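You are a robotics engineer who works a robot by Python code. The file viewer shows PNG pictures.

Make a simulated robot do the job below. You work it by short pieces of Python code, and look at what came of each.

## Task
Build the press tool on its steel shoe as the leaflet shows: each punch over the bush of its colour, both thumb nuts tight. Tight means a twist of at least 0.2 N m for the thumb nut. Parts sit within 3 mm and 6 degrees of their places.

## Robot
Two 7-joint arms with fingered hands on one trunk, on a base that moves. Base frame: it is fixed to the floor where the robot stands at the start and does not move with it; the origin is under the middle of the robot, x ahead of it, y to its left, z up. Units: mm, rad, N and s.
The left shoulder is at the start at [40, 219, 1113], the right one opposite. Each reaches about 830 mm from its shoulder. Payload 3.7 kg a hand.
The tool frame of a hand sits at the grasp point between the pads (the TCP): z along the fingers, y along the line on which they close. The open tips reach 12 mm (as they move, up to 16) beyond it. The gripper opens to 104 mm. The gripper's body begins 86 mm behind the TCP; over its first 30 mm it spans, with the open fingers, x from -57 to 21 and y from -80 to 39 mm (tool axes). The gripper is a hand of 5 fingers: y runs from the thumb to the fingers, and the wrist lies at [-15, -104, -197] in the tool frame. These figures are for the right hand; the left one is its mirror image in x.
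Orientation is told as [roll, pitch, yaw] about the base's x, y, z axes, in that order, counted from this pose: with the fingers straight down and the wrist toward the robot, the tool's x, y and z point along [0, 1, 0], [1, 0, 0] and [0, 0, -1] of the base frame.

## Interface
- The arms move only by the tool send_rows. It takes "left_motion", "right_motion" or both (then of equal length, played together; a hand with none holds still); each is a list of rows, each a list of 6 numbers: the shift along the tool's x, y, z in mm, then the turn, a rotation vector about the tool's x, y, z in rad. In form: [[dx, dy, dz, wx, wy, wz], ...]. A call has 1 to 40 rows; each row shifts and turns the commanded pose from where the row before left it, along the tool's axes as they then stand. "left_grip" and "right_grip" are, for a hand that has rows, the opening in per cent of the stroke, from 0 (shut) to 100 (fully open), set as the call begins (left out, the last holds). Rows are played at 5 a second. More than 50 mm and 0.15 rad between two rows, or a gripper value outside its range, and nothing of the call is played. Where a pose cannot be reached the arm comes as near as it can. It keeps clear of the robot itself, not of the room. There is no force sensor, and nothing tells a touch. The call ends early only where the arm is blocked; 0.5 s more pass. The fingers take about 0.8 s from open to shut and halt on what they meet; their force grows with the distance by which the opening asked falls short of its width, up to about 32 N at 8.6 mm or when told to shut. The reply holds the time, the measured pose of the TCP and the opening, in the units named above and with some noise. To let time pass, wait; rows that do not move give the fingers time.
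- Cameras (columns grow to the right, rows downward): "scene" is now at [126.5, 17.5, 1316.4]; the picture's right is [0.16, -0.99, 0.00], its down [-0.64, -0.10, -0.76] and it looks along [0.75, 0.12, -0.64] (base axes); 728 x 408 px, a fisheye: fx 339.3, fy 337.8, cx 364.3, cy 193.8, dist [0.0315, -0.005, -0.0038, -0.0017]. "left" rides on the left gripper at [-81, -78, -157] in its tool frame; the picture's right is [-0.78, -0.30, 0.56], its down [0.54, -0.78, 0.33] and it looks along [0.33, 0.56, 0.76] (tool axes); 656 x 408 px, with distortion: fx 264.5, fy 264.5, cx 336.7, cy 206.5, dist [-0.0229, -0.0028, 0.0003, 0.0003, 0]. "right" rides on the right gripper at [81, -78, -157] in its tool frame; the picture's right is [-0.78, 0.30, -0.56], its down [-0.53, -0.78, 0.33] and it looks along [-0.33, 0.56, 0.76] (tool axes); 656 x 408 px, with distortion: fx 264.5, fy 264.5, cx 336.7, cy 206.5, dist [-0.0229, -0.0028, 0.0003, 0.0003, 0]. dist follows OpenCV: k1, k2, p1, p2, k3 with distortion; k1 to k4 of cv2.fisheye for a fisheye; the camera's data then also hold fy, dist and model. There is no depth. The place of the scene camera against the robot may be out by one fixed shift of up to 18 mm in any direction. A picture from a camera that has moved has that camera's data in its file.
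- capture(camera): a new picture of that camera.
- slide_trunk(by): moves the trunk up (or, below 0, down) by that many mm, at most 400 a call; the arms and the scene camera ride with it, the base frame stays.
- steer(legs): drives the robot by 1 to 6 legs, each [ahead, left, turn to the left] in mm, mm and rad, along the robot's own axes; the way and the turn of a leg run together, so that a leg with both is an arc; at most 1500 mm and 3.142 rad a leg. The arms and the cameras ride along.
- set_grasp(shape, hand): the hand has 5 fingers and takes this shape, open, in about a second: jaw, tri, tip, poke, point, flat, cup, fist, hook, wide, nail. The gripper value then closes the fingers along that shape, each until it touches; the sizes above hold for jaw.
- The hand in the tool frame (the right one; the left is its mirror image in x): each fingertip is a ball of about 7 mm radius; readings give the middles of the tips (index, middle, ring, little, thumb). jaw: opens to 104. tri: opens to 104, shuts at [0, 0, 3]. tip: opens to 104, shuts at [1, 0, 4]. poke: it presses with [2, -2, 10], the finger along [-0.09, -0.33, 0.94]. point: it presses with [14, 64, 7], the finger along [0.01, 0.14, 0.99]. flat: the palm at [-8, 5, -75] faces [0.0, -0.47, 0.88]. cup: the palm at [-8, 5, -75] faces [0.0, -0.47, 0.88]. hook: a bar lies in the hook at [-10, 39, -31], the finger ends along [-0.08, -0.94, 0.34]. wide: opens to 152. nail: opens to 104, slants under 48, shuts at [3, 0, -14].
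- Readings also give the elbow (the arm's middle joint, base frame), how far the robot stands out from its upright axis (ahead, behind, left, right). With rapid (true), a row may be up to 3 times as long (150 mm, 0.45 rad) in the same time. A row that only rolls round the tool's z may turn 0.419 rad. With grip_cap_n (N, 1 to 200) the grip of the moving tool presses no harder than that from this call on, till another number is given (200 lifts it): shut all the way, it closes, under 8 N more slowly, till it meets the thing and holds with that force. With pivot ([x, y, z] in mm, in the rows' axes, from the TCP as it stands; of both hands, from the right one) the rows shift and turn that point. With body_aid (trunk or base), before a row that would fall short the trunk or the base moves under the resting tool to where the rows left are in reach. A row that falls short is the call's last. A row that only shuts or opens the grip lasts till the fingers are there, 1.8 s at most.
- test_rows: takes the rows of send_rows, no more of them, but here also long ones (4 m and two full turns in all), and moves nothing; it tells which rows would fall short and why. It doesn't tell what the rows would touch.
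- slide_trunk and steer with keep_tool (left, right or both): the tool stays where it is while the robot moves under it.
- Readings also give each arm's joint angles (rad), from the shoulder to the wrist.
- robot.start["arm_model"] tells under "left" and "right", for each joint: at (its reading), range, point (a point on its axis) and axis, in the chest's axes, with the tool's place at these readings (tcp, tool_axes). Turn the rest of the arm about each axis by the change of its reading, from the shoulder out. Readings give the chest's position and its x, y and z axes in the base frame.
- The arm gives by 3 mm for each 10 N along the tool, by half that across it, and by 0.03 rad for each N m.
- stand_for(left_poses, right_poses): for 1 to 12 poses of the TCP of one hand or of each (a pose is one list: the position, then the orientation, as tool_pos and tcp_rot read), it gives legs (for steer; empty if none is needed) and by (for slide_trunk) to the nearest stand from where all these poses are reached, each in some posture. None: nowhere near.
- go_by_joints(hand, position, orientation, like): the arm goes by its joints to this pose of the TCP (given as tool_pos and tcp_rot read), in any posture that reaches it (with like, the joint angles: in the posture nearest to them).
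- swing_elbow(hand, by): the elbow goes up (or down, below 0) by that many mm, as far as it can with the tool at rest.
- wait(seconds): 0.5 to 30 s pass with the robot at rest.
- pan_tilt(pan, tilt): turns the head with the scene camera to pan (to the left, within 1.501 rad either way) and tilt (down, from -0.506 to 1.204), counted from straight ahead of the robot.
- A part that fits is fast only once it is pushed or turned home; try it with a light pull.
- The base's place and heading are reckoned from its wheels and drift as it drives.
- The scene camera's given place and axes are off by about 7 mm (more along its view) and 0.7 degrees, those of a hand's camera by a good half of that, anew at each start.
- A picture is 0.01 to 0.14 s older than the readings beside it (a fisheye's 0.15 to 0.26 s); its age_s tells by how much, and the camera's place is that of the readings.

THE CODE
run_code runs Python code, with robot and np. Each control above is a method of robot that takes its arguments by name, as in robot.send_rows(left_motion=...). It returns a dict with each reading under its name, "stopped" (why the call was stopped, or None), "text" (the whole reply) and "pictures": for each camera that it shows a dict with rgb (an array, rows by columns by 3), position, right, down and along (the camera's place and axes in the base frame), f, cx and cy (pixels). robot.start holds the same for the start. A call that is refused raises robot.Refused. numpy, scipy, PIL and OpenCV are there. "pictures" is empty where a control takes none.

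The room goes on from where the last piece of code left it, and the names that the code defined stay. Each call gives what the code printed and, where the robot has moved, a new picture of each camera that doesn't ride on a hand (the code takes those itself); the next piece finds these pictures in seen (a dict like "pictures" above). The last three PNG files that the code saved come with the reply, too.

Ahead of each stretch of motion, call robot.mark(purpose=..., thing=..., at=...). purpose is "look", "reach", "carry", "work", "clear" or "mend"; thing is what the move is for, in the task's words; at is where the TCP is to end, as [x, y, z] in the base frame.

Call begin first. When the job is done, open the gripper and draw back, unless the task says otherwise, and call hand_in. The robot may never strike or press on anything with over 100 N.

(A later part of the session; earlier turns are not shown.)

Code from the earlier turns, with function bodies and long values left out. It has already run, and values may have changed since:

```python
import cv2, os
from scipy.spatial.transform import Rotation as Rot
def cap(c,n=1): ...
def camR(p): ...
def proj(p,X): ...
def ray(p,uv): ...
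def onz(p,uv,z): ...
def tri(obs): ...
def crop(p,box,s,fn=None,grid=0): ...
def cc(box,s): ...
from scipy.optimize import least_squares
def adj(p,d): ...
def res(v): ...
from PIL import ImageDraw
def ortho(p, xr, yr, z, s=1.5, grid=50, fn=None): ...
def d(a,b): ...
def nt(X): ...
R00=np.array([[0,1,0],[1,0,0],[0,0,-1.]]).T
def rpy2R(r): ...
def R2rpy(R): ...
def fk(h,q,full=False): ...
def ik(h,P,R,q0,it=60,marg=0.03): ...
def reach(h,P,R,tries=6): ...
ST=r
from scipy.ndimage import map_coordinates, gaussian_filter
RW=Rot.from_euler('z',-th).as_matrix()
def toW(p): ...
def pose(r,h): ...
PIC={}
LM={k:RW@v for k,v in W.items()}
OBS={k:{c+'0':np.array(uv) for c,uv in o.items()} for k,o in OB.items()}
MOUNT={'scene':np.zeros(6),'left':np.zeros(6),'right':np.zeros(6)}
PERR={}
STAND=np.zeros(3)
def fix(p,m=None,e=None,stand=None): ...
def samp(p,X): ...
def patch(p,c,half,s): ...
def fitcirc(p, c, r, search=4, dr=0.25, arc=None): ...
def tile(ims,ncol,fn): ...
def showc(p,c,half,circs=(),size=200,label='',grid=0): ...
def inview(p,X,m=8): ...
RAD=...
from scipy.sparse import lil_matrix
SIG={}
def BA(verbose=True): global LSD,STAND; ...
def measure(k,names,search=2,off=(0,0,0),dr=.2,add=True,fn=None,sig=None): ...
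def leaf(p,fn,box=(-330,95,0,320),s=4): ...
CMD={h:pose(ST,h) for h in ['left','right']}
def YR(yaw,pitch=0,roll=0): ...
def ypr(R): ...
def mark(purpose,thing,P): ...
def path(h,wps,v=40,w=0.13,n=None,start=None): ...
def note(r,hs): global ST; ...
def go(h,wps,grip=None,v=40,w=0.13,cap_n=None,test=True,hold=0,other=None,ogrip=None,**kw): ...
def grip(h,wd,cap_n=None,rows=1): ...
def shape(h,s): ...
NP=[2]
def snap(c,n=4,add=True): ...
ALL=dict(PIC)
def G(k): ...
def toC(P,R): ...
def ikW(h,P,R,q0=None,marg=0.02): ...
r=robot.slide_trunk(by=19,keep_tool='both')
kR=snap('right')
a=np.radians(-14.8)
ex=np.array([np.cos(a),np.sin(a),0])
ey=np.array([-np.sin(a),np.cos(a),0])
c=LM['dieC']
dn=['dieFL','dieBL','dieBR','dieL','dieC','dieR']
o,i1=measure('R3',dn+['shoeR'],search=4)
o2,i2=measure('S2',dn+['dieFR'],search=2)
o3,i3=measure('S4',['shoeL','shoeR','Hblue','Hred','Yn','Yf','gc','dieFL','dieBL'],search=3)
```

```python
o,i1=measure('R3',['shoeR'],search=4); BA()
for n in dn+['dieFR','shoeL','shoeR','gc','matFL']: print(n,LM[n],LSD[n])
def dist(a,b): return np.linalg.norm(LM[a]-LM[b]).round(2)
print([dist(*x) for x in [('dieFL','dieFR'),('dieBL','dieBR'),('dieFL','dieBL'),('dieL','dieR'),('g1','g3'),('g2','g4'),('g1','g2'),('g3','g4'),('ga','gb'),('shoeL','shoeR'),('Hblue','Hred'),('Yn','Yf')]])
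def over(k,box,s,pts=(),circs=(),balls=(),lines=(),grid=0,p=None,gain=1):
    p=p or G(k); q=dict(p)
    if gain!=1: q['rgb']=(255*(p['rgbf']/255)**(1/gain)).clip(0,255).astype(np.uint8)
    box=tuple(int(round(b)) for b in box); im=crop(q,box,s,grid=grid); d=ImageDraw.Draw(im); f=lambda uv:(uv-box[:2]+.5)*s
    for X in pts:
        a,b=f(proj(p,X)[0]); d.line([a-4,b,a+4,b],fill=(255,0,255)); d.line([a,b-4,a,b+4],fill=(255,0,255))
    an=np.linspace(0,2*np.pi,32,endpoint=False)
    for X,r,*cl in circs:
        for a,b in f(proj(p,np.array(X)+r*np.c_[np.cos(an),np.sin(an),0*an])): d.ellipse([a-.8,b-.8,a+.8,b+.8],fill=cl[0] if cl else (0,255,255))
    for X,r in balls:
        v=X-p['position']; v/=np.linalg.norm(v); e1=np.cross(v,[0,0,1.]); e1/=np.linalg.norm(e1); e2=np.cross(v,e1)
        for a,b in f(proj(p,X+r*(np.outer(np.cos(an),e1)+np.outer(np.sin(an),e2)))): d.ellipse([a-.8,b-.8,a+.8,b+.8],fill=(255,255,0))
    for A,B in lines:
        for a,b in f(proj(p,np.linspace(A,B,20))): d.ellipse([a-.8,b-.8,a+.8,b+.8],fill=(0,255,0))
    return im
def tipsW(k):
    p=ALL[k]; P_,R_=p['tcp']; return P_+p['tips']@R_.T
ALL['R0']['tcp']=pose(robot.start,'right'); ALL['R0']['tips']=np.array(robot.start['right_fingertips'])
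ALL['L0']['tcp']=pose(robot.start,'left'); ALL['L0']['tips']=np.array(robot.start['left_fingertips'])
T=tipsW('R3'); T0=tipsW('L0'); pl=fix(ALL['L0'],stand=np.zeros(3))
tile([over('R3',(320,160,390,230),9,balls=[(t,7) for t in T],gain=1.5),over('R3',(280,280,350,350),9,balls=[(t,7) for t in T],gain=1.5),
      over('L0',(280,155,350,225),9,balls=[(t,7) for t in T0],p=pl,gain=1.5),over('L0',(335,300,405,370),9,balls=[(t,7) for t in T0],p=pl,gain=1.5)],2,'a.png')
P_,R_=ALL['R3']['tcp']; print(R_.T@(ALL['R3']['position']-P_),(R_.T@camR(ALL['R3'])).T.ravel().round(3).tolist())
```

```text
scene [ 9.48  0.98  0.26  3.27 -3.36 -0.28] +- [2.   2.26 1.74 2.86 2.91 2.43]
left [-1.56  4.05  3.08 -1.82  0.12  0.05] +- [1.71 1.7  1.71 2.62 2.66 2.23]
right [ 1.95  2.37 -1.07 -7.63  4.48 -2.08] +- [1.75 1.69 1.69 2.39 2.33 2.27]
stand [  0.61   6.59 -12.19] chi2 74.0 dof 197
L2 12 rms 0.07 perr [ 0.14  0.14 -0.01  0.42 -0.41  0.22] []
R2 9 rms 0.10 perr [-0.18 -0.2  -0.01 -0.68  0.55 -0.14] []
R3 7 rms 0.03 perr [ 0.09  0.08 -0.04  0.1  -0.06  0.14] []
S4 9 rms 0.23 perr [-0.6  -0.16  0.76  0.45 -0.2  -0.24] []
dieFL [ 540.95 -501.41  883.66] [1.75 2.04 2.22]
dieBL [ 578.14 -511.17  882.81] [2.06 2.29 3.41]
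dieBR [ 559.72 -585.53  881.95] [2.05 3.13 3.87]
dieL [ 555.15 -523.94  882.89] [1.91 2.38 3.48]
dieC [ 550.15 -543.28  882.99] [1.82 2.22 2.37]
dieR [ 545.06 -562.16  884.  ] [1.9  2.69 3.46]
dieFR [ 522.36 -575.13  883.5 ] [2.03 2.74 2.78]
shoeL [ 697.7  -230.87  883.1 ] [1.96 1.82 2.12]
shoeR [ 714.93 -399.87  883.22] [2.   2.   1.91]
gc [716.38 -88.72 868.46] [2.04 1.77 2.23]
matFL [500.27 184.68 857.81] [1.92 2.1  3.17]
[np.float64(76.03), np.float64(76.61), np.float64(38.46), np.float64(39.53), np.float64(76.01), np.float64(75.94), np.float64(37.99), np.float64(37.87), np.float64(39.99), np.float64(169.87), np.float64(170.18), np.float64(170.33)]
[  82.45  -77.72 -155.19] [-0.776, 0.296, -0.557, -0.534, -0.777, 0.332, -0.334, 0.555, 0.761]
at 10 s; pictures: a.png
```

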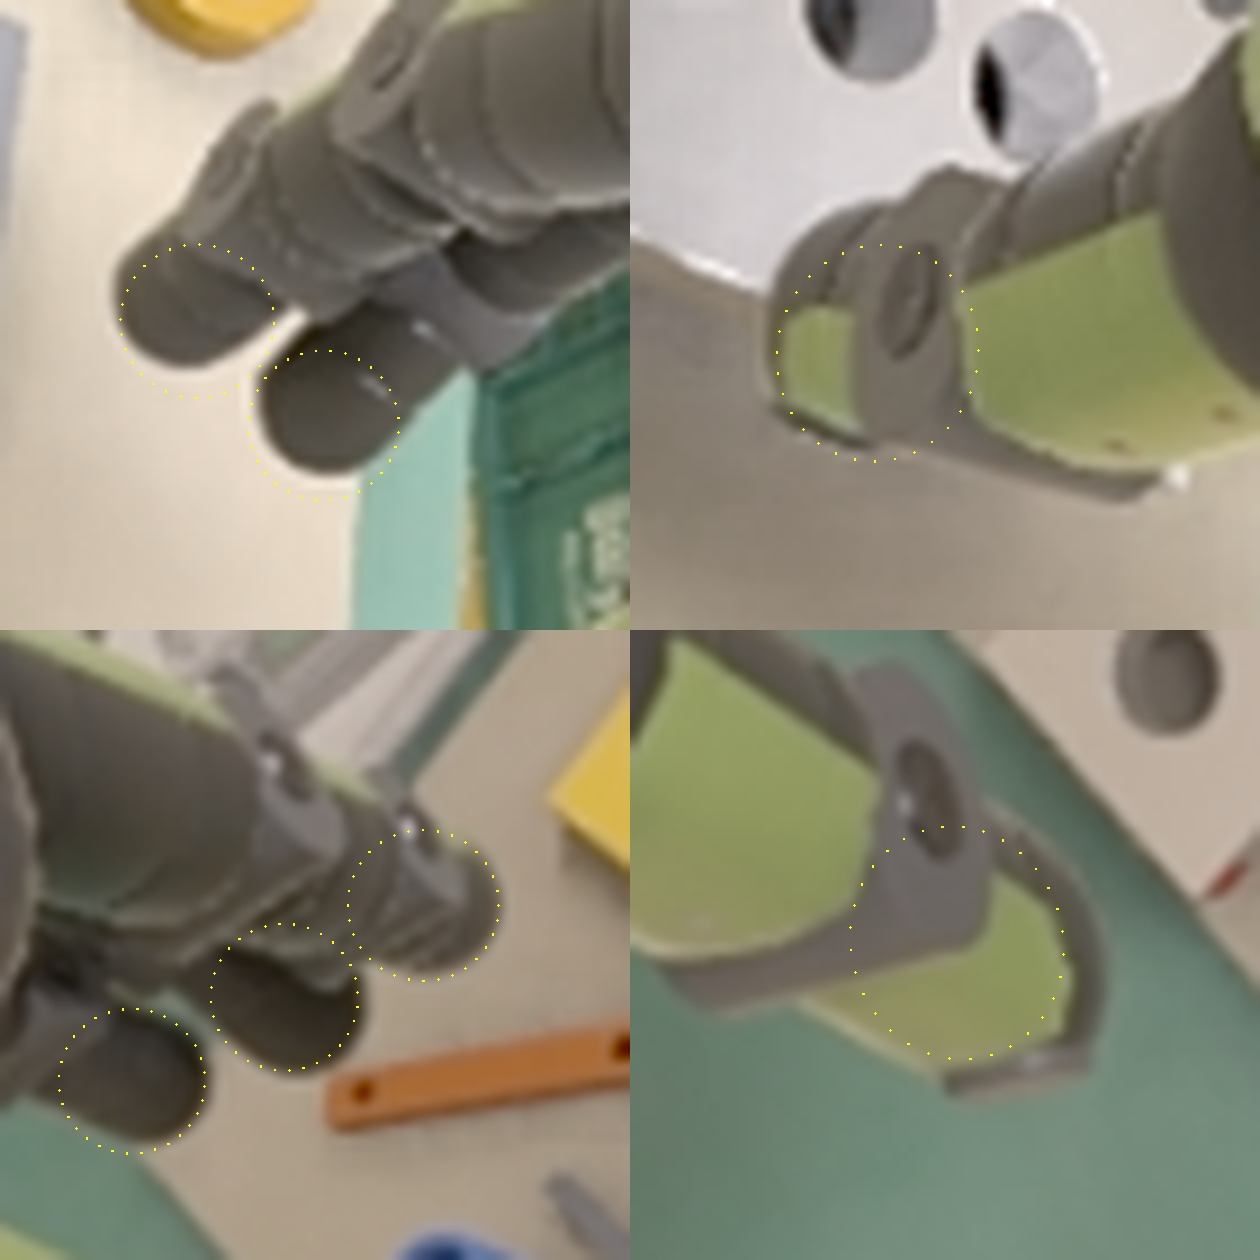

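```python
def mnt(h):
    R=np.array([[-0.7753,0.297,-0.5574],[-0.536,-0.7767,0.3316],[-0.334,0.5556,0.7609]]).T; t=np.array([81,-78.3,-157.])
    if h=='left':
        M=np.diag([-1,1,1.]); R=M@R; R[:,0]*=-1; t=M@t
    u,s,vt=np.linalg.svd(R); return t,u@vt
def tcpc(p):
    t,R=mnt(p['name']); Rt=camR(p)@R.T; return p['position']-Rt@t,Rt
for k in ['R2','R3','L2']: P_,R_=tcpc(ALL[k]); print(k,P_,ypr(R_))
def tipsW(k):
    P_,R_=tcpc(ALL[k]); return P_+ALL[k]['tips']@R_.T
CON=[]   # (kind,a,b,value,sigma)
def rigid(pts,sig=0.1,level=True):
    ns=list(pts)
    for i,a in enumerate(ns):
        for b in ns[i+1:]:
            CON.append(('d',a,b,float(np.linalg.norm(np.subtract(pts[a][:2],pts[b][:2]))),sig*np.sqrt(len(ns)-1)))
        if i and level: CON.append(('z',ns[0],a,(pts[a][2]-pts[ns[0]][2]) if len(pts[a])>2 else 0,0.15))
rigid({'g1':(19,38),'g2':(-19,38),'g3':(19,-38),'g4':(-19,-38),'ga':(0,20),'gb':(0,-20),'gc':(0,0)})
rigid({'dieBL':(19,38),'dieFL':(-19,38),'dieBR':(19,-38),'dieFR':(-19,-38),'dieL':(0,20),'dieR':(0,-20),'dieC':(0,0)},level=False)
rigid({'shoeL':(0,85),'shoeR':(0,-85)}); rigid({'Hred':(0,85),'Hblue':(0,-85)}); rigid({'Yn':(0,85),'Yf':(0,-85)})
from scipy.optimize._numdiff import approx_derivative, group_columns
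def BA(verbose=True,last=3):
    global STAND,LSD
    pk=[k for k in PIC if any(k in o for o in OBS.values())]; incon={c[1] for c in CON}|{c[2] for c in CON}
    ln=[n for n in OBS if len(OBS[n])>=2 or (len(OBS[n])==1 and n in incon)]; cams=['scene','left','right']; li={n:i for i,n in enumerate(ln)}
    con=[c for c in CON if c[1] in li and c[2] in li]; ca=np.array([li[c[1]] for c in con]); cb=np.array([li[c[2]] for c in con]); cz=np.array([c[0]=='z' for c in con]); cv=np.array([c[3] for c in con]); cs=np.array([c[4] for c in con])
    x0=np.r_[np.concatenate([MOUNT[c] for c in cams]),STAND,np.concatenate([PERR.get(k,np.zeros(6)) for k in pk]),np.concatenate([LM[n] for n in ln])]
    o0=21; o1=o0+6*len(pk)
    per={k:[(i,OBS[n][k],SIG.get((n,k),0.5)) for i,n in enumerate(ln) if k in OBS[n]] for k in pk}
    idx={k:np.array([a[0] for a in v],int) for k,v in per.items()}; uvs={k:np.array([a[1] for a in v]) for k,v in per.items()}; sg={k:np.array([a[2] for a in v]) for k,v in per.items()}
    ms=np.r_[[8]*3,[.008]*3,[2.5]*3,[.005]*3,[2.5]*3,[.005]*3]
    def res(v):
        X=v[o1:].reshape(-1,3); r=[]
        for j,k in enumerate(pk):
            p=PIC[k]; c=cams.index(p['name']); e=v[o0+6*j:o0+6*j+6]
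            if len(idx[k]):
                q=fix(p,v[6*c:6*c+6],e,v[18:21]); d=((proj(q,X[idx[k]])-uvs[k])/sg[k][:,None]).ravel(); r.append(d*np.sqrt(2/(np.sqrt(1+d*d/4)+1)))
            r.append(e/(np.r_[[PS[0]]*3,[PS[1]]*3] if c else np.r_[[1.5]*3,[.002]*3]))
        r.append(v[:18]/ms); r.append(v[18:21]/[20,20,.03])
        D=X[cb]-X[ca]; r.append((np.where(cz,D[:,2],np.hypot(D[:,0],D[:,1]))-cv)/cs)
        return np.concatenate(r)
    m=len(res(x0)); J=lil_matrix((m,len(x0)),dtype=int); row=0
    for j,k in enumerate(pk):
        c=cams.index(PIC[k]['name'])
        for i in idx[k]:
            J[row:row+2,6*c:6*c+6]=1; J[row:row+2,18:21]=1; J[row:row+2,o0+6*j:o0+6*j+6]=1; J[row:row+2,o1+3*i:o1+3*i+3]=1; row+=2
        for a in range(6): J[row+a,o0+6*j+a]=1
        row+=6
    for a in range(21): J[row+a,a]=1
    row+=21
    for a,b in zip(ca,cb): J[row,o1+3*a:o1+3*a+3]=1; J[row,o1+3*b:o1+3*b+3]=1; row+=1
    J=J.tocsr(); grp=group_columns(J); v=x0.copy(); reg=np.r_[np.zeros(o1),np.full(len(v)-o1,1e-3)]
    for it in range(10):
        r=res(v); A=approx_derivative(res,v,method='2-point',abs_step=1e-6,sparsity=(J,grp),f0=r)
        H=(A.T@A).toarray()+np.diag(reg); dv=-np.linalg.solve(H,A.T@r); v+=dv
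        if np.abs(dv).max()<0.02: break
    cov=np.sqrt(np.diag(np.linalg.inv(H)))
    for i,c in enumerate(cams): MOUNT[c]=v[6*i:6*i+6]
    STAND=v[18:21]; LSD={}
    for j,k in enumerate(pk): PERR[k]=v[o0+6*j:o0+6*j+6]
    for i,n in enumerate(ln): LM[n]=v[o1+3*i:o1+3*i+3]; LSD[n]=cov[o1+3*i:o1+3*i+3]
    if verbose:
        u=np.array([1,1,1,1e3,1e3,1e3])
        for i,c in enumerate(cams):
            if i or verbose==2: print(c,MOUNT[c]*u,'+-',cov[6*i:6*i+6]*u)
        print('chi2',(res(v)**2).sum().round(),'dof',m-len(v))
        for k in pk:
            if len(idx[k]):
                d=proj(G(k),np.array([LM[ln[i]] for i in idx[k]]))-uvs[k]; e=np.linalg.norm(d,axis=1)
                if verbose==2 or k in pk[-last:]: print(k,len(e),'rms %.2f'%np.sqrt((e**2).mean()),'perr',PERR[k]*u,[(ln[i],d_.round(1).tolist()) for i,d_,e_ in zip(idx[k],d,e) if e_>1.0])
PS=[.3,.001]
BA(2)
for n in dn+['dieFR','shoeL','shoeR','gc','matFL']: print(n,LM[n],LSD[n])
v=LM['dieBL']-LM['dieBR']+LM['dieFL']-LM['dieFR']; print('yaw',np.degrees(np.arctan2(v[1],v[0]))-90)
showc(G('R3'),LM['dieC'],65,size=900,grid=10).save('a.png')
```

```text
R2 [ 695.5  -356.09 1115.5 ] [-0.04  0.15  0.07]
R3 [ 563.72 -532.    937.53] [-14.92  -0.17   0.22]
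L2 [ 706.66   55.84 1139.79] [ 0.06  0.01 -0.07]
scene [ 9.2   0.09  0.29  2.58 -2.91 -0.48] +- [1.97 2.11 1.74 2.37 2.6  2.32]
left [-1.75  3.61  3.13 -2.13  0.68 -0.12] +- [1.6  1.58 1.57 2.35 2.45 2.23]
right [ 2.35  1.78 -1.12 -8.21  4.19 -2.58] +- [1.57 1.58 1.51 1.99 2.1  2.24]
chi2 75.0 dof 251
S0 45 rms 0.29 perr [ 1.29 -0.16 -0.29 -0.59 -0.12  0.09] []
L0 38 rms 0.14 perr [-0.14 -0.02 -0.   -0.31  0.57 -0.19] []
R0 34 rms 0.16 perr [ 0.09  0.03  0.1   0.21 -0.65 -0.13] []
S2 21 rms 0.20 perr [-0.39 -0.24 -0.3   0.22  0.33  0.18] []
L2 12 rms 0.10 perr [ 0.11  0.13 -0.03  0.5  -0.34  0.23] []
R2 9 rms 0.10 perr [-0.17 -0.18  0.03 -0.9   0.72 -0.05] []
R3 7 rms 0.05 perr [ 0.1   0.07 -0.11  0.17 -0.04  0.02] []
S4 9 rms 0.21 perr [-0.76 -0.21  0.95  0.42 -0.23 -0.3 ] []
dieFL [ 541.37 -501.63  883.82] [1.63 1.58 1.87]
dieBL [ 578.19 -510.96  884.03] [1.65 1.61 1.9 ]
dieBR [ 559.67 -584.62  883.77] [1.74 1.59 1.78]
dieL [ 555.35 -523.76  883.94] [1.66 1.59 1.88]
dieC [ 550.43 -543.15  883.72] [1.68 1.59 1.81]
dieR [ 545.56 -562.54  883.91] [1.71 1.59 1.79]
dieFR [ 522.78 -575.37  883.76] [1.73 1.58 1.86]
shoeL [ 697.87 -230.93  883.56] [1.46 1.63 1.65]
shoeR [ 715.22 -400.02  883.55] [1.59 1.66 1.65]
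gc [716.47 -88.91 868.97] [1.46 1.63 1.63]
matFL [500.54 184.19 858.63] [1.83 1.71 2.51]
yaw -14.131374395685853
at 10 s; pictures: a.png
```

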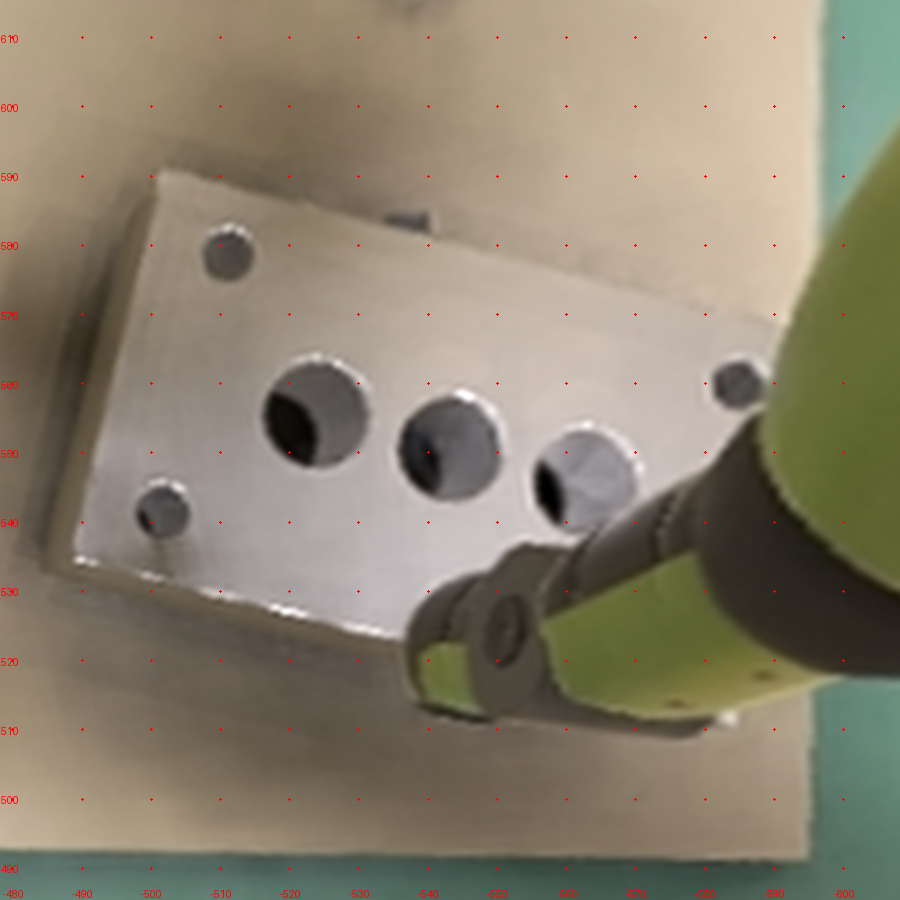

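```python
def sync(k):
    h=ALL[k]['name']; P_,R_=tcpc(ALL[k]); print('sync',h,P_,ypr(R_),'moved by',P_-CMD[h][0],np.degrees(Rot.from_matrix(R_@CMD[h][1].T).as_rotvec())); CMD[h]=(P_,R_)
sync('R3')
mark('reach','die block',(550.4,-543.2,881.5))
go('right',[((551.5,-542,910),YR(-14.1)),((550.4,-543.2,881.5),None)],v=25)
k=snap('right'); print(tcpc(ALL[k])[0],ypr(tcpc(ALL[k])[1]))
o,i1=measure(k,dn+['dieFR','shoeR'],search=3,add=False); tile(i1,9,'b.png'); print({n:(v[0]-LM[n]).round(1).tolist() for n,v in o.items()})
over(k,(200,130,460,380),4,balls=[(t,7) for t in tipsW(k)[[0,1,4]]]).save('a.png')
```

```text
sync right [ 563.72 -532.    937.53] [-14.92  -0.17   0.22] moved by [-1.28 -1.   -2.47] [ 0.17 -0.22  0.08]
right at [ 550.5  -544.79  884.4 ] ypr [-14.15  -0.17   0.11] err [ 0.1  -1.59  2.9 ] [ 0.07 -0.19 -0.05] w 82.1 t 12.0 
   q [0.724, 1.442, -1.403, 2.428, 0.276, -1.155, 1.599] elbow [ 301. -768. 1194.] tips [[7.8, 48.5, 4.0], [-8.2, 47.4, 4.3], [0.5, -48.9, 2.9]]
picture R5
[ 548.47 -544.77  883.22] [-14.4   -0.05   0.17]
{'dieFL': [-1.9, -1.3, 0.0], 'dieBL': [-1.6, -1.4, 0.0], 'dieBR': [1.6, 2.9, 0.0], 'dieL': [-1.5, -1.3, 0.0], 'dieC': [-1.7, -2.0, 0.0], 'dieR': [-0.1, -0.8, 0.0], 'dieFR': [-1.0, 2.6, 0.0]}
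at 12 s; pictures: scene, b.png, a.png
```

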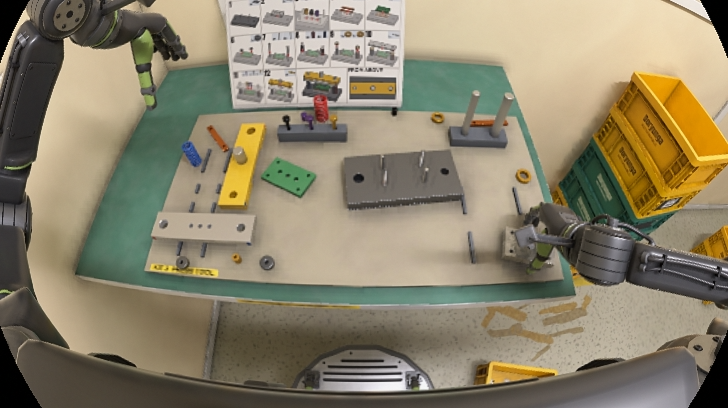

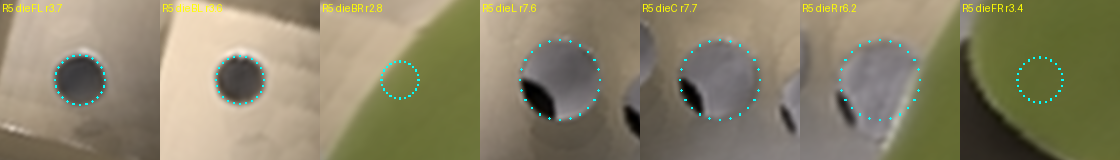

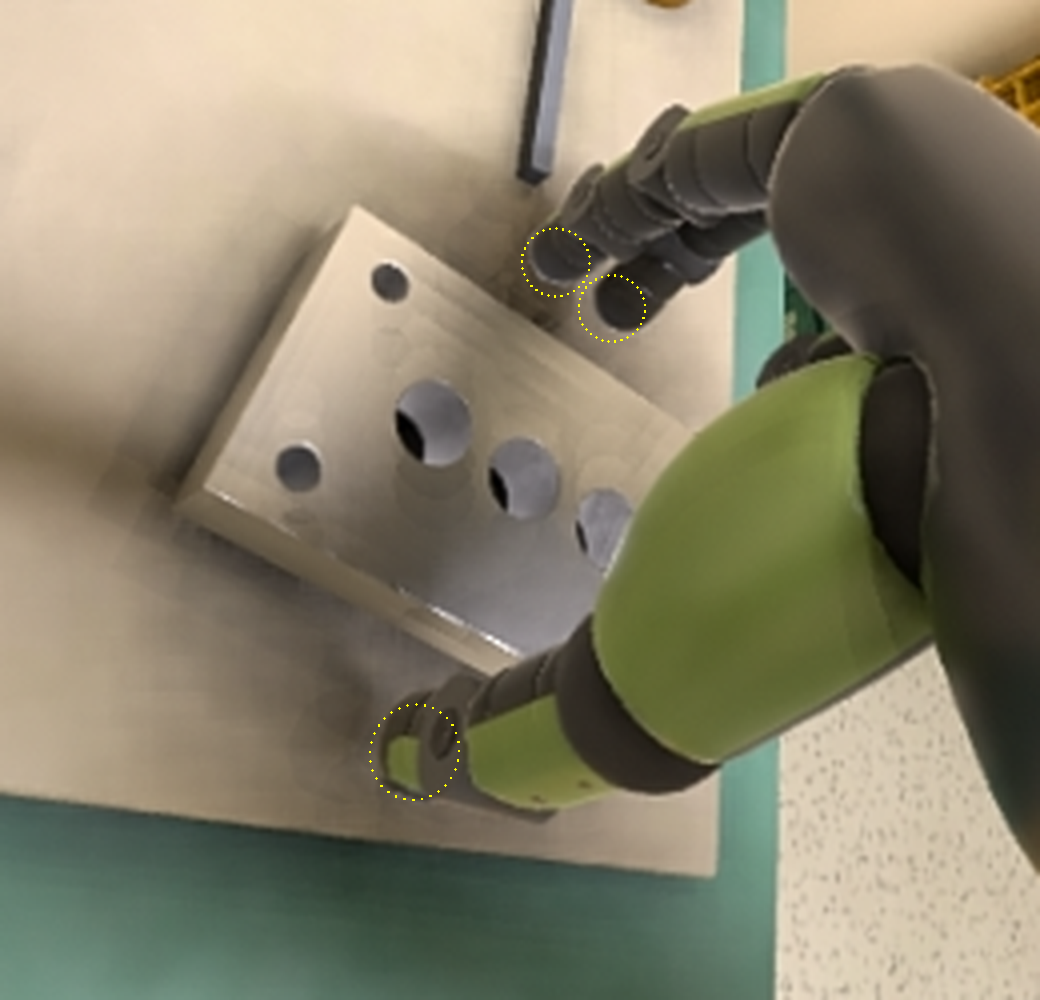

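```python
o,i1=measure('R5',['dieFL','dieBL','dieL','dieC'],search=3)
def pnp(k,pts,uvs,sp=2.,sr=.003,sig=.15):
    p=ALL[k]
    def f(e): return np.r_[((proj(fix(p,e=e),pts)-uvs)/sig).ravel(),e[:3]/sp,e[3:]/sr]
    s=least_squares(f,np.zeros(6),x_scale=[1,1,1,.003,.003,.003]); return s.x,np.sqrt(np.diag(np.linalg.inv(s.jac.T@s.jac))),s.fun[:-6]*sig
ns=['dieFL','dieBL','dieL','dieC']
e,sd,rr=pnp('R5',np.array([LM[n] for n in ns]),np.array([OBS[n]['R5'] for n in ns]),sr=.002); print(e*[1,1,1,1e3,1e3,1e3],sd*[1,1,1,1e3,1e3,1e3],rr)
q=fix(ALL['R5'],m=np.zeros(6),e=e); q['name']='right'; print('true tcp R5',tcpc(q)[0],'cmd',CMD['right'][0],'R3 true',tcpc(fix(ALL['R3'],m=np.zeros(6)))[0])
r=robot.capture(camera='right'); print(r['text'],r['taken'])
```

```text
[ 2.23  0.54 -1.59  1.21 -0.83 -0.2 ] [0.35 0.35 0.48 1.91 1.92 1.59] [ 0.02 -0.02  0.02 -0.2   0.25  0.32 -0.3  -0.11]
true tcp R5 [ 550.8  -544.05  881.57] cmd [ 550.4 -543.2  881.5] R3 true [ 563.83 -531.91  937.41]
taken
at 12 s; pictures: none, as the robot has not moved
```

```python
RB={'right':np.array([0.3,-0.2,1.8]),'left':np.array([0.,0.3,-0.4])}
def fuse(p,free=True):
    h=p['name']
    if 'raw' not in p: p['raw']=tcpc(p)
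    Pc,Rc=p['raw']; Pr,Rr=p['tcp']; Pr=Pr-RB[h]; Pm,Rm=p['cmd']
    w=np.array([.25,.3,.45]) if free else np.array([.35,.65,0])
    P_=w@np.array([Pc,Pr,Pm]); R_=Rot.from_matrix([Rc,Rr,Rm]).mean(w).as_matrix(); t,R=mnt(h)
    p['position']=P_+R_@t; p['right'],p['down'],p['along']=(R_@R).T; p.pop('_R',None); p['fused']=(P_,R_)
    print(p['id'],'cmd',Pm,'cam-cmd',Pc-Pm,np.degrees(Rot.from_matrix(Rc@Rm.T).as_rotvec()),'read-cmd',Pr-Pm,np.degrees(Rot.from_matrix(Rr@Rm.T).as_rotvec()))
ALL['R3']['cmd']=tcpc(ALL['R3']); fuse(ALL['R3']); fuse(ALL['R5'])
def snap(c,n=4,add=True,free=True):
    p=toW(cap(c,n)); NP[0]+=1; k=c[0].upper()+str(NP[0]); p['id']=k; p['stand']=1
    if c!='scene': p['tcp']=pose(ST,c); p['cmd']=CMD[c]; p['tips']=np.array(ST[c+'_fingertips']); fuse(p,free)
    else: print('picture',k)
    ALL[k]=p
    if add: PIC[k]=p
    return k
PS=[.7,.002]; BA()
print(LM['dieC'],LM['shoeL'],LM['shoeR'])
grip('right',44)
mark('carry','die block',(706,-315,890))
go('right',[((551,-543,897),None)],v=8)
k=snap('right'); over(k,(200,130,460,380),4,balls=[(t,7) for t in tipsW(k)[[0,1,4]]]).save('a.png')
```

```text
R3 cmd [ 563.72 -532.    937.53] cam-cmd [0. 0. 0.] [0. 0. 0.] read-cmd [-1.11 -1.1   0.07] [-0.04  0.01  0.09]
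R5 cmd [ 550.4 -543.2  881.5] cam-cmd [-1.93 -1.57  1.72] [ 0.16 -0.09 -0.3 ] read-cmd [-0.2  -1.39  1.1 ] [ 0.07 -0.19 -0.05]
left [-1.69  3.23  3.08 -2.43  0.76  0.27] +- [1.68 1.71 1.64 2.74 2.73 2.61]
right [ 2.25  1.44 -0.85 -8.28  3.65 -2.04] +- [1.68 1.65 1.6  2.36 2.54 2.58]
chi2 77.0 dof 259
R3 7 rms 0.08 perr [ 0.11  0.26 -0.17  0.15  0.25 -0.13] []
S4 9 rms 0.21 perr [-0.8  -0.19  0.91  0.51 -0.23 -0.35] []
R5 4 rms 0.18 perr [ 0.4  -0.06 -0.24  0.48 -0.5  -0.31] []
[ 550.34 -543.08  883.85] [ 697.8  -230.9   883.46] [ 715.07 -400.    883.45]
right at [ 550.02 -544.92  884.  ] ypr [-14.32  -0.06   0.23] err [-0.38 -1.72  2.5 ] [ 0.21 -0.11 -0.22] w 50.2 t 13.1 
   q [0.723, 1.443, -1.403, 2.428, 0.272, -1.155, 1.6] elbow [ 301. -768. 1194.] tips [[8.8, 30.8, 3.0], [-7.9, 31.3, 4.0], [0.0, -35.3, 2.6]]
right at [ 549.95 -544.03  899.7 ] ypr [-14.32  -0.06   0.23] err [-1.05 -1.03  2.7 ] [ 0.21 -0.11 -0.22] w 49.7 t 14.0 
   q [0.75, 1.466, -1.375, 2.464, 0.332, -1.178, 1.574] elbow [ 298. -767. 1198.] tips [[8.8, 30.8, 3.0], [-8.6, 30.8, 4.2], [1.6, -37.8, 3.5]]
R6 cmd [ 551. -543.  897.] cam-cmd [-2.61 -0.59  1.88] [ 0.26 -0.01 -0.3 ] read-cmd [-1.35 -0.83  0.9 ] [ 0.21 -0.11 -0.22]
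at 14 s; pictures: scene, a.png
```

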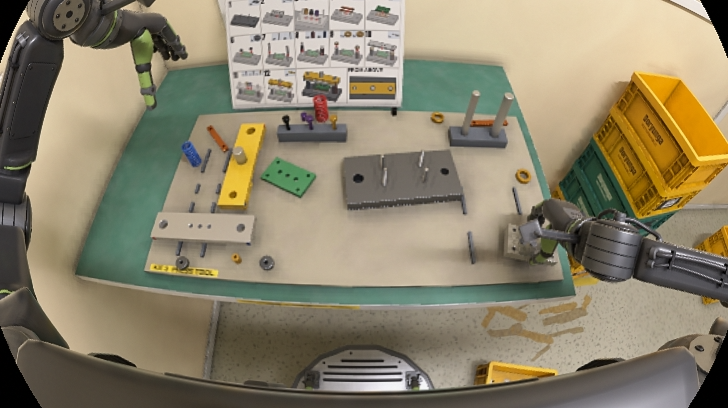

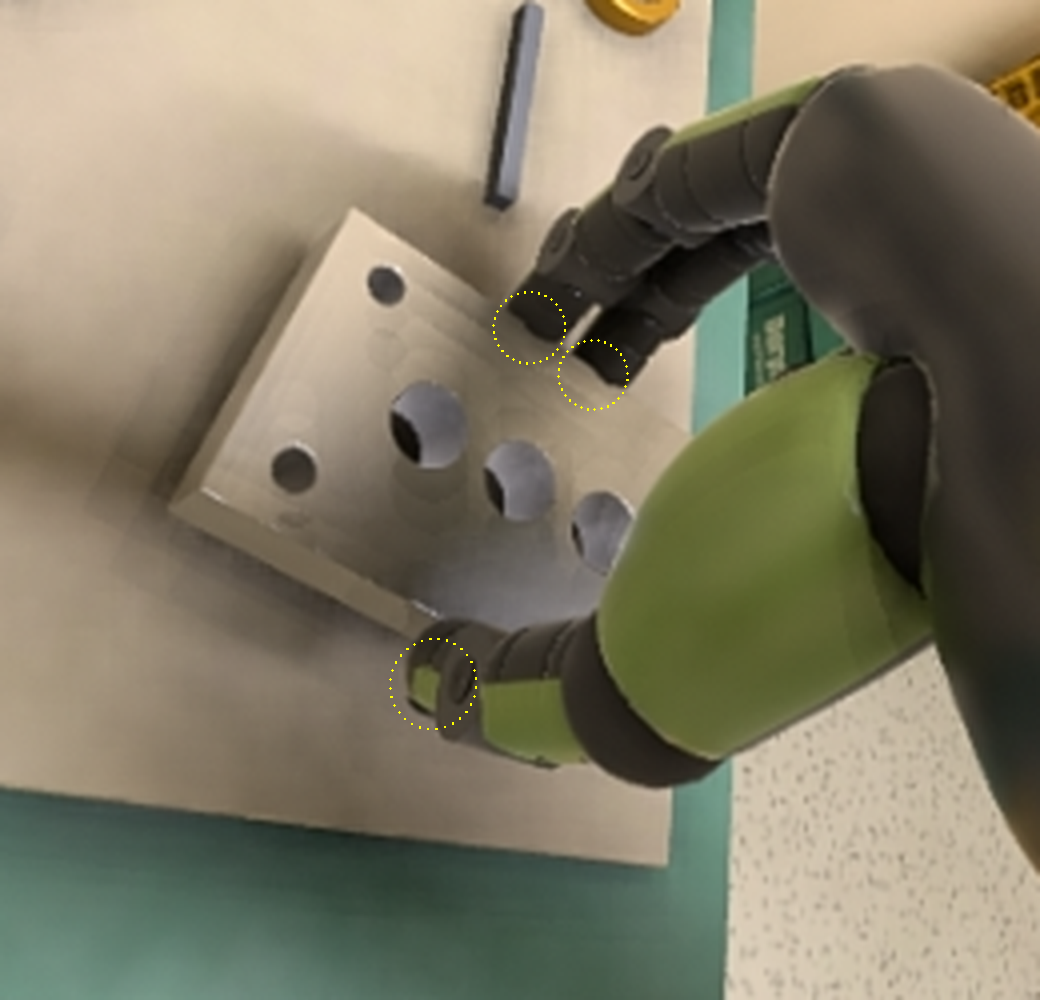

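```python
from scipy.ndimage import spline_filter
def coef(p):
    if '_cf' not in p: p['_cf']=[spline_filter(gaussian_filter(p['rgbf'][...,c],0.5),3) for c in range(3)]
    return p['_cf']
def Tm(P,yaw=0,pitch=0,roll=0):
    T=np.eye(4); T[:3,:3]=Rot.from_euler('ZYX',[yaw,pitch,roll],degrees=True).as_matrix(); T[:3,3]=P; return T
def Tp(PR): T=np.eye(4); T[:3,3]=PR[0]; T[:3,:3]=PR[1]; return T
def Ts(T): return '%s ypr %s'%(T[:3,3].round(2),Rot.from_matrix(T[:3,:3]).as_euler('ZYX',degrees=True).round(2))
def ap(T,X): return np.array(X,float)@T[:3,:3].T+T[:3,3]
def mpts(prims,T,p):
    X=[];D=[]; cp=ap(np.linalg.inv(T),p['position'])
    for pr in prims:
        if pr[0]=='c':
            c,r=np.array(pr[1],float),pr[2]; a=np.linspace(0,2*np.pi,28,endpoint=False)
            if len(pr)>3:
                b=np.arctan2(cp[1]-c[1],cp[0]-c[0])+(np.pi if pr[3]=='far' else 0); a=b+np.linspace(-1.35,1.35,16)
            X.append(c+r*np.c_[np.cos(a),np.sin(a),0*a]); D.append(np.c_[-np.sin(a),np.cos(a),0*a])
        elif pr[0]=='l':
            A,B=np.array(pr[1],float),np.array(pr[2],float); n=pr[3] if len(pr)>3 else 20; X.append(A+np.linspace(.05,.95,n)[:,None]*(B-A)); D.append(np.tile((B-A)/np.linalg.norm(B-A),(n,1)))
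        elif pr[0]=='y':
            c,r,z0,z1=np.array(pr[1],float),pr[2],pr[3],pr[4]; v=cp[:2]-c[:2]; b=np.arctan2(v[1],v[0]); al=np.arccos(min(1,r/np.linalg.norm(v))); n=pr[5] if len(pr)>5 else 12
            for s_ in (1,-1):
                X.append(np.c_[np.full(n,c[0]+r*np.cos(b+s_*al)),np.full(n,c[1]+r*np.sin(b+s_*al)),np.linspace(z0,z1,n)]); D.append(np.tile([0,0,1.],(n,1)))
    return ap(T,np.concatenate(X)),np.concatenate(D)@T[:3,:3].T
def handmask(k,pad=2):
    p=ALL[k]; m=np.zeros(p['rgb'].shape[:2],np.uint8)
    if p['name']=='scene': return m
    poly=np.array([(392,178),(398,150),(420,143),(445,148),(590,245),(656,240),(656,408),(490,408),(455,345),(430,295),(380,322),(360,322),(345,300),(348,270),(365,242),(392,222),(400,210)],float)
    if p['name']=='left': poly[:,0]=673.4-poly[:,0]
    cv2.fillPoly(m,[poly.astype(np.int32)],1); q=G(k); T=proj(q,tipsW(k))
    f=(lambda u,v:(int(u),int(v))) if p['name']=='right' else (lambda u,v:(int(673.4-u),int(v)))
    for i in [0,1]:
        if p['tips'][i][2]>-30: cv2.line(m,tuple(T[i].astype(int).tolist()),f(400,170+15*i),1,20)
    cv2.line(m,tuple(T[4].astype(int).tolist()),f(360,305),1,28)
    return cv2.dilate(m,np.ones((2*pad+1,2*pad+1),np.uint8))
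def efit(ks,model,T0,par=None,sp=(3,3,3),sr=(.02,.02,.05),search=(4,2.5,1.5,1.2),thr=3,mask=True,psig=.5,quiet=False,occ=None):
    ks=[ks] if isinstance(ks,str) else ks; par=dict(par or {}); pn=list(par); p0=np.array([par[n] for n in pn],float)
    cams={k:G(k) for k in ks}; masks={k:handmask(k)*mask for k in ks}
    for k in ks:
        for poly in (occ or {}).get(k,[]): cv2.fillPoly(masks[k],[np.array(poly).round().astype(np.int32)],1)
    def un(v):
        T=T0.copy(); T[:3,3]+=v[:3]; T[:3,:3]=Rot.from_rotvec(v[3:6]).as_matrix()@T0[:3,:3]; return T,dict(zip(pn,p0+v[6:]))
    v=np.zeros(6+len(pn)); sc=np.r_[sp,sr,np.full(len(pn),psig)]
    for S in search:
        T,pa=un(v); data={}
        for k in ks:
            p=cams[k]; X,D=mpts(model(pa,k),T,p); uv=proj(p,X); t=proj(p,X+.05*D)-uv; t/=np.linalg.norm(t,axis=1)[:,None]; n=np.c_[-t[:,1],t[:,0]]
            H,Wd=masks[k].shape; ok=(uv[:,0]>4)&(uv[:,0]<Wd-5)&(uv[:,1]>4)&(uv[:,1]<H-5); ui=np.clip(uv.round().astype(int),0,[Wd-1,H-1]); ok&=masks[k][ui[:,1],ui[:,0]]==0
            o=np.arange(-S-.2,S+.21,.1); Q=uv[:,None]+n[:,None]*o[None,:,None]
            I=np.stack([map_coordinates(c,[Q[...,1],Q[...,0]],order=3,prefilter=False,mode='nearest') for c in coef(ALL[k])],-1)
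            g=np.linalg.norm(np.gradient(I,.1,axis=1),axis=2); pk=np.zeros_like(g,bool); pk[:,1:-1]=(g[:,1:-1]>=g[:,2:])&(g[:,1:-1]>g[:,:-2])
            w=g*pk*np.exp(-(o/S)**2*.8); j=w.argmax(1); gm=g[np.arange(len(j)),j]; ok&=(w.max(1)>0)&(gm>thr)
            data[k]=(ok,uv+n*o[j][:,None],n,np.clip(gm/15,.3,1))
        def f(v):
            T,pa=un(v); r=[]
            for k in ks:
                ok,e,n,w=data[k]; X,_=mpts(model(pa,k),T,cams[k]); d=((proj(cams[k],X)-e)*n).sum(1)[ok]; c=max(.3,S/5)
                r.append(np.sign(d)*c*np.sqrt(np.log1p((d/c)**2))*w[ok]/.4)
            return np.r_[np.concatenate(r),v/sc]
        s=least_squares(f,v,x_scale=sc,diff_step=None,max_nfev=25); v=s.x
    T,pa=un(v); sd=np.sqrt(np.diag(np.linalg.inv(s.jac.T@s.jac)))
    if not quiet: print('fit',ks,Ts(T),{a:round(float(b),2) for a,b in pa.items()},'sd',sd[:3],np.degrees(sd[3:6]),'n',[int(data[k][0].sum()) for k in ks],'rms %.2f'%(np.sqrt(np.mean(s.fun[:-len(v)]**2))*.4))
    global LASTFIT; LASTFIT=(data,cams,T,pa,model)
    return T,pa
def showfit(k,s=None,pad=14,gain=1,size=800,extra=()):
    data,cams,T,pa,model=LASTFIT; ok,e,n,w=data[k]; X,_=mpts(model(pa,k),T,cams[k]); uv=proj(cams[k],X); H,Wd=ALL[k]['rgb'].shape[:2]
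    u=uv[ok]; box=(int(max(0,u[:,0].min()-pad)),int(max(0,u[:,1].min()-pad)),int(min(Wd,u[:,0].max()+pad)),int(min(H,u[:,1].max()+pad)))
    s=s or int(np.clip(size/max(box[2]-box[0],box[3]-box[1]),2,14)); im=over(k,box,s,gain=gain,circs=extra); d=ImageDraw.Draw(im)
    dd=np.abs(((uv-e)*n).sum(1))
    for (a,b),o_,r_ in zip((uv-box[:2]+.5)*s,ok,dd): d.ellipse([a-1,b-1,a+1,b+1],fill=((0,255,0) if r_<.5 else (255,0,0)) if o_ else (0,120,255))
    d.text((2,2),k,fill=(255,255,0)); return im
def rect(a,b,z,n=(14,24)): return [('l',(a,-b,z),(a,b,z),n[1]),('l',(-a,-b,z),(-a,b,z),n[1]),('l',(-a,b,z),(a,b,z),n[0]),('l',(-a,-b,z),(a,-b,z),n[0])]
PINS=[(19,38),(-19,38),(19,-38),(-19,-38)]
def mdie(p,k): return [('c',(x,y,0),p['r']) for x,y in PINS]+[('c',(0,y,0),p['R']) for y in (-20,0,20)]+rect(p['a'],p['b'],0)+[('l',(-p['a'],-p['b'],-p['h']),(-p['a'],p['b'],-p['h'])),('l',(-p['a'],p['b'],-p['h']),(p['a'],p['b'],-p['h']))]
dp=dict(r=3.6,R=7.5,a=29,b=50,h=18)
Td0=Tm(LM['dieC'],-14.1)
for k in ['R3','R5']: T,pa=efit(k,mdie,Td0,dp,psig=1)
im1=showfit('R5')
T,pa=efit('R6',mdie,Tm(LM['dieC']+[0,0,15.5],-14.1),dp,psig=1); tile([im1,showfit('R6')],2,'a.png')
def inhand(k,T): return np.linalg.inv(Tp(ALL[k]['fused']))@T
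Hd=inhand('R6',T); print(Ts(Tp(((0,0,0),R00))@Hd))
```

```text
fit ['R3'] [ 550.34 -542.88  884.21] ypr [-14.    -0.16   0.43] {'r': 3.68, 'R': 7.49, 'a': 28.71, 'b': 49.76, 'h': 17.44} sd [0.13 0.23 0.51] [0.3  0.42 0.11] n [223] rms 0.17
fit ['R5'] [ 550.59 -543.18  883.57] ypr [-13.99  -0.47  -0.19] {'r': 3.64, 'R': 7.51, 'a': 28.84, 'b': 49.91, 'h': 17.87} sd [0.17 0.18 0.39] [0.25 0.29 0.1 ] n [204] rms 0.19
fit ['R6'] [ 550.04 -542.36  898.1 ] ypr [-14.19  -0.38  -0.22] {'r': 3.64, 'R': 7.53, 'a': 28.86, 'b': 49.93, 'h': 18.02} sd [0.17 0.18 0.37] [0.27 0.31 0.1 ] n [187] rms 0.15
[-0.16  1.03  0.36] ypr [ 0.06 -0.37 -0.35]
at 14 s; pictures: a.png
```

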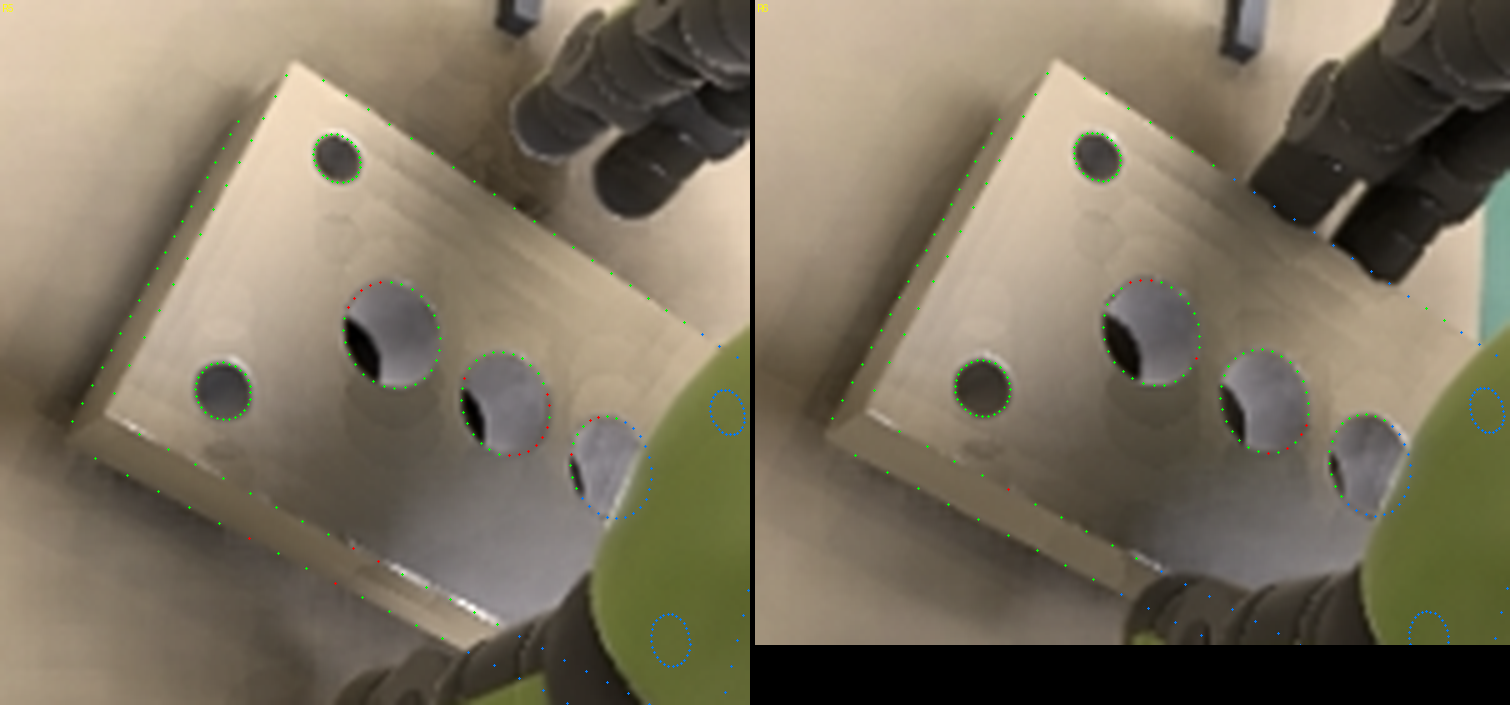

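```python
go('right',[((572,-515,935),YR(-8)),((620,-410,962),YR(5.9))])
k=snap('right')
def mshoe(p,k):
    m=[('c',(0,85,0),p['rL']),('c',(0,-85,0),p['rR'])]+rect(p['a'],p['b'],0)
    for x,y in PINS:
        st=x*y<0; m+=[('y',(x,y),p['rs'] if st else p['rd'],4,44 if st else 32),('c',(x,y,0),p['rs'] if st else p['rd'],'near')]
    return m
spar=dict(rL=10.3,rR=8.3,a=55,b=111,rs=3,rd=3)
Ts0=Tm((LM['shoeL']+LM['shoeR'])/2,5.85)
T,pa=efit('R2',mshoe,Ts0,spar,psig=1.5); im1=showfit('R2')
T,pa=efit(k,mshoe,Ts0,pa,psig=1); im2=showfit(k,size=1200); tile([im1],1,'a.png'); im2.save('b.png')
```

```text
right at [ 621.34 -411.63  966.2 ] ypr [ 5.67  0.   -0.17] err [ 1.34 -1.63  4.2 ] [-0.17 -0.02 -0.23] w 43.9 t 16.2 
   q [1.084, 1.019, -1.307, 2.374, 0.674, -1.414, 1.236] elbow [ 422. -716. 1154.] tips [[7.5, 29.2, 3.3], [-9.1, 29.0, 3.8], [-0.5, -30.5, 2.9]]
R7 cmd [ 620. -410.  962.] cam-cmd [ 0.09 -0.15  2.99] [-0.02 -0.04 -0.07] read-cmd [ 1.04 -1.43  2.4 ] [-0.17 -0.02 -0.23]
Traceback (most recent call last):
  File "code27", line 11, in <module>
    T,pa=efit('R2',mshoe,Ts0,spar,psig=1.5); im1=showfit('R2')
         ~~~~^^^^^^^^^^^^^^^^^^^^^^^^^^^^^^
  File "code26", line 39, in efit
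    cams={k:G(k) for k in ks}; masks={k:handmask(k)*mask for k in ks}
                                        ~~~~~~~~^^^
  File "code26", line 31, in handmask
    cv2.fillPoly(m,[poly.astype(np.int32)],1); q=G(k); T=proj(q,tipsW(k))
                                                                ~~~~~^^^
  File "code22", line 11, in tipsW
    P_,R_=tcpc(ALL[k]); return P_+ALL[k]['tips']@R_.T
                                  ~~~~~~^^^^^^^^
KeyError: 'tips'
at 16 s; pictures: scene
```

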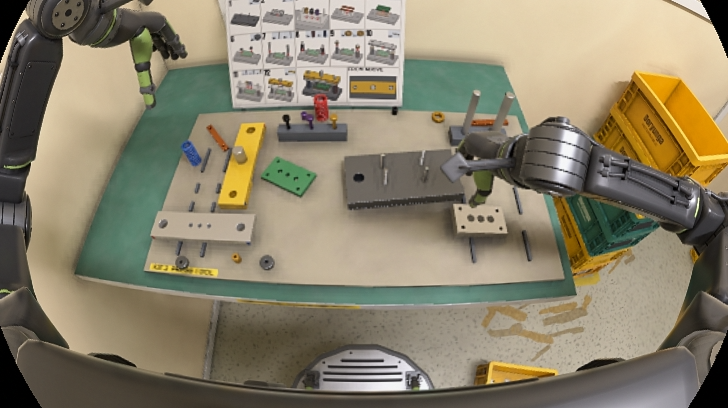

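```python
ALL['R2']['tips']=ALL['R0']['tips']; ALL['L2']['tips']=ALL['L0']['tips']
kS=snap('scene')
crop(ALL['R7'],(0,0,656,408),2,'a.png',grid=50); crop(ALL[kS],(330,100,580,290),5,'b.png')
```

```text
picture S8
at 16 s; pictures: a.png, b.png
```

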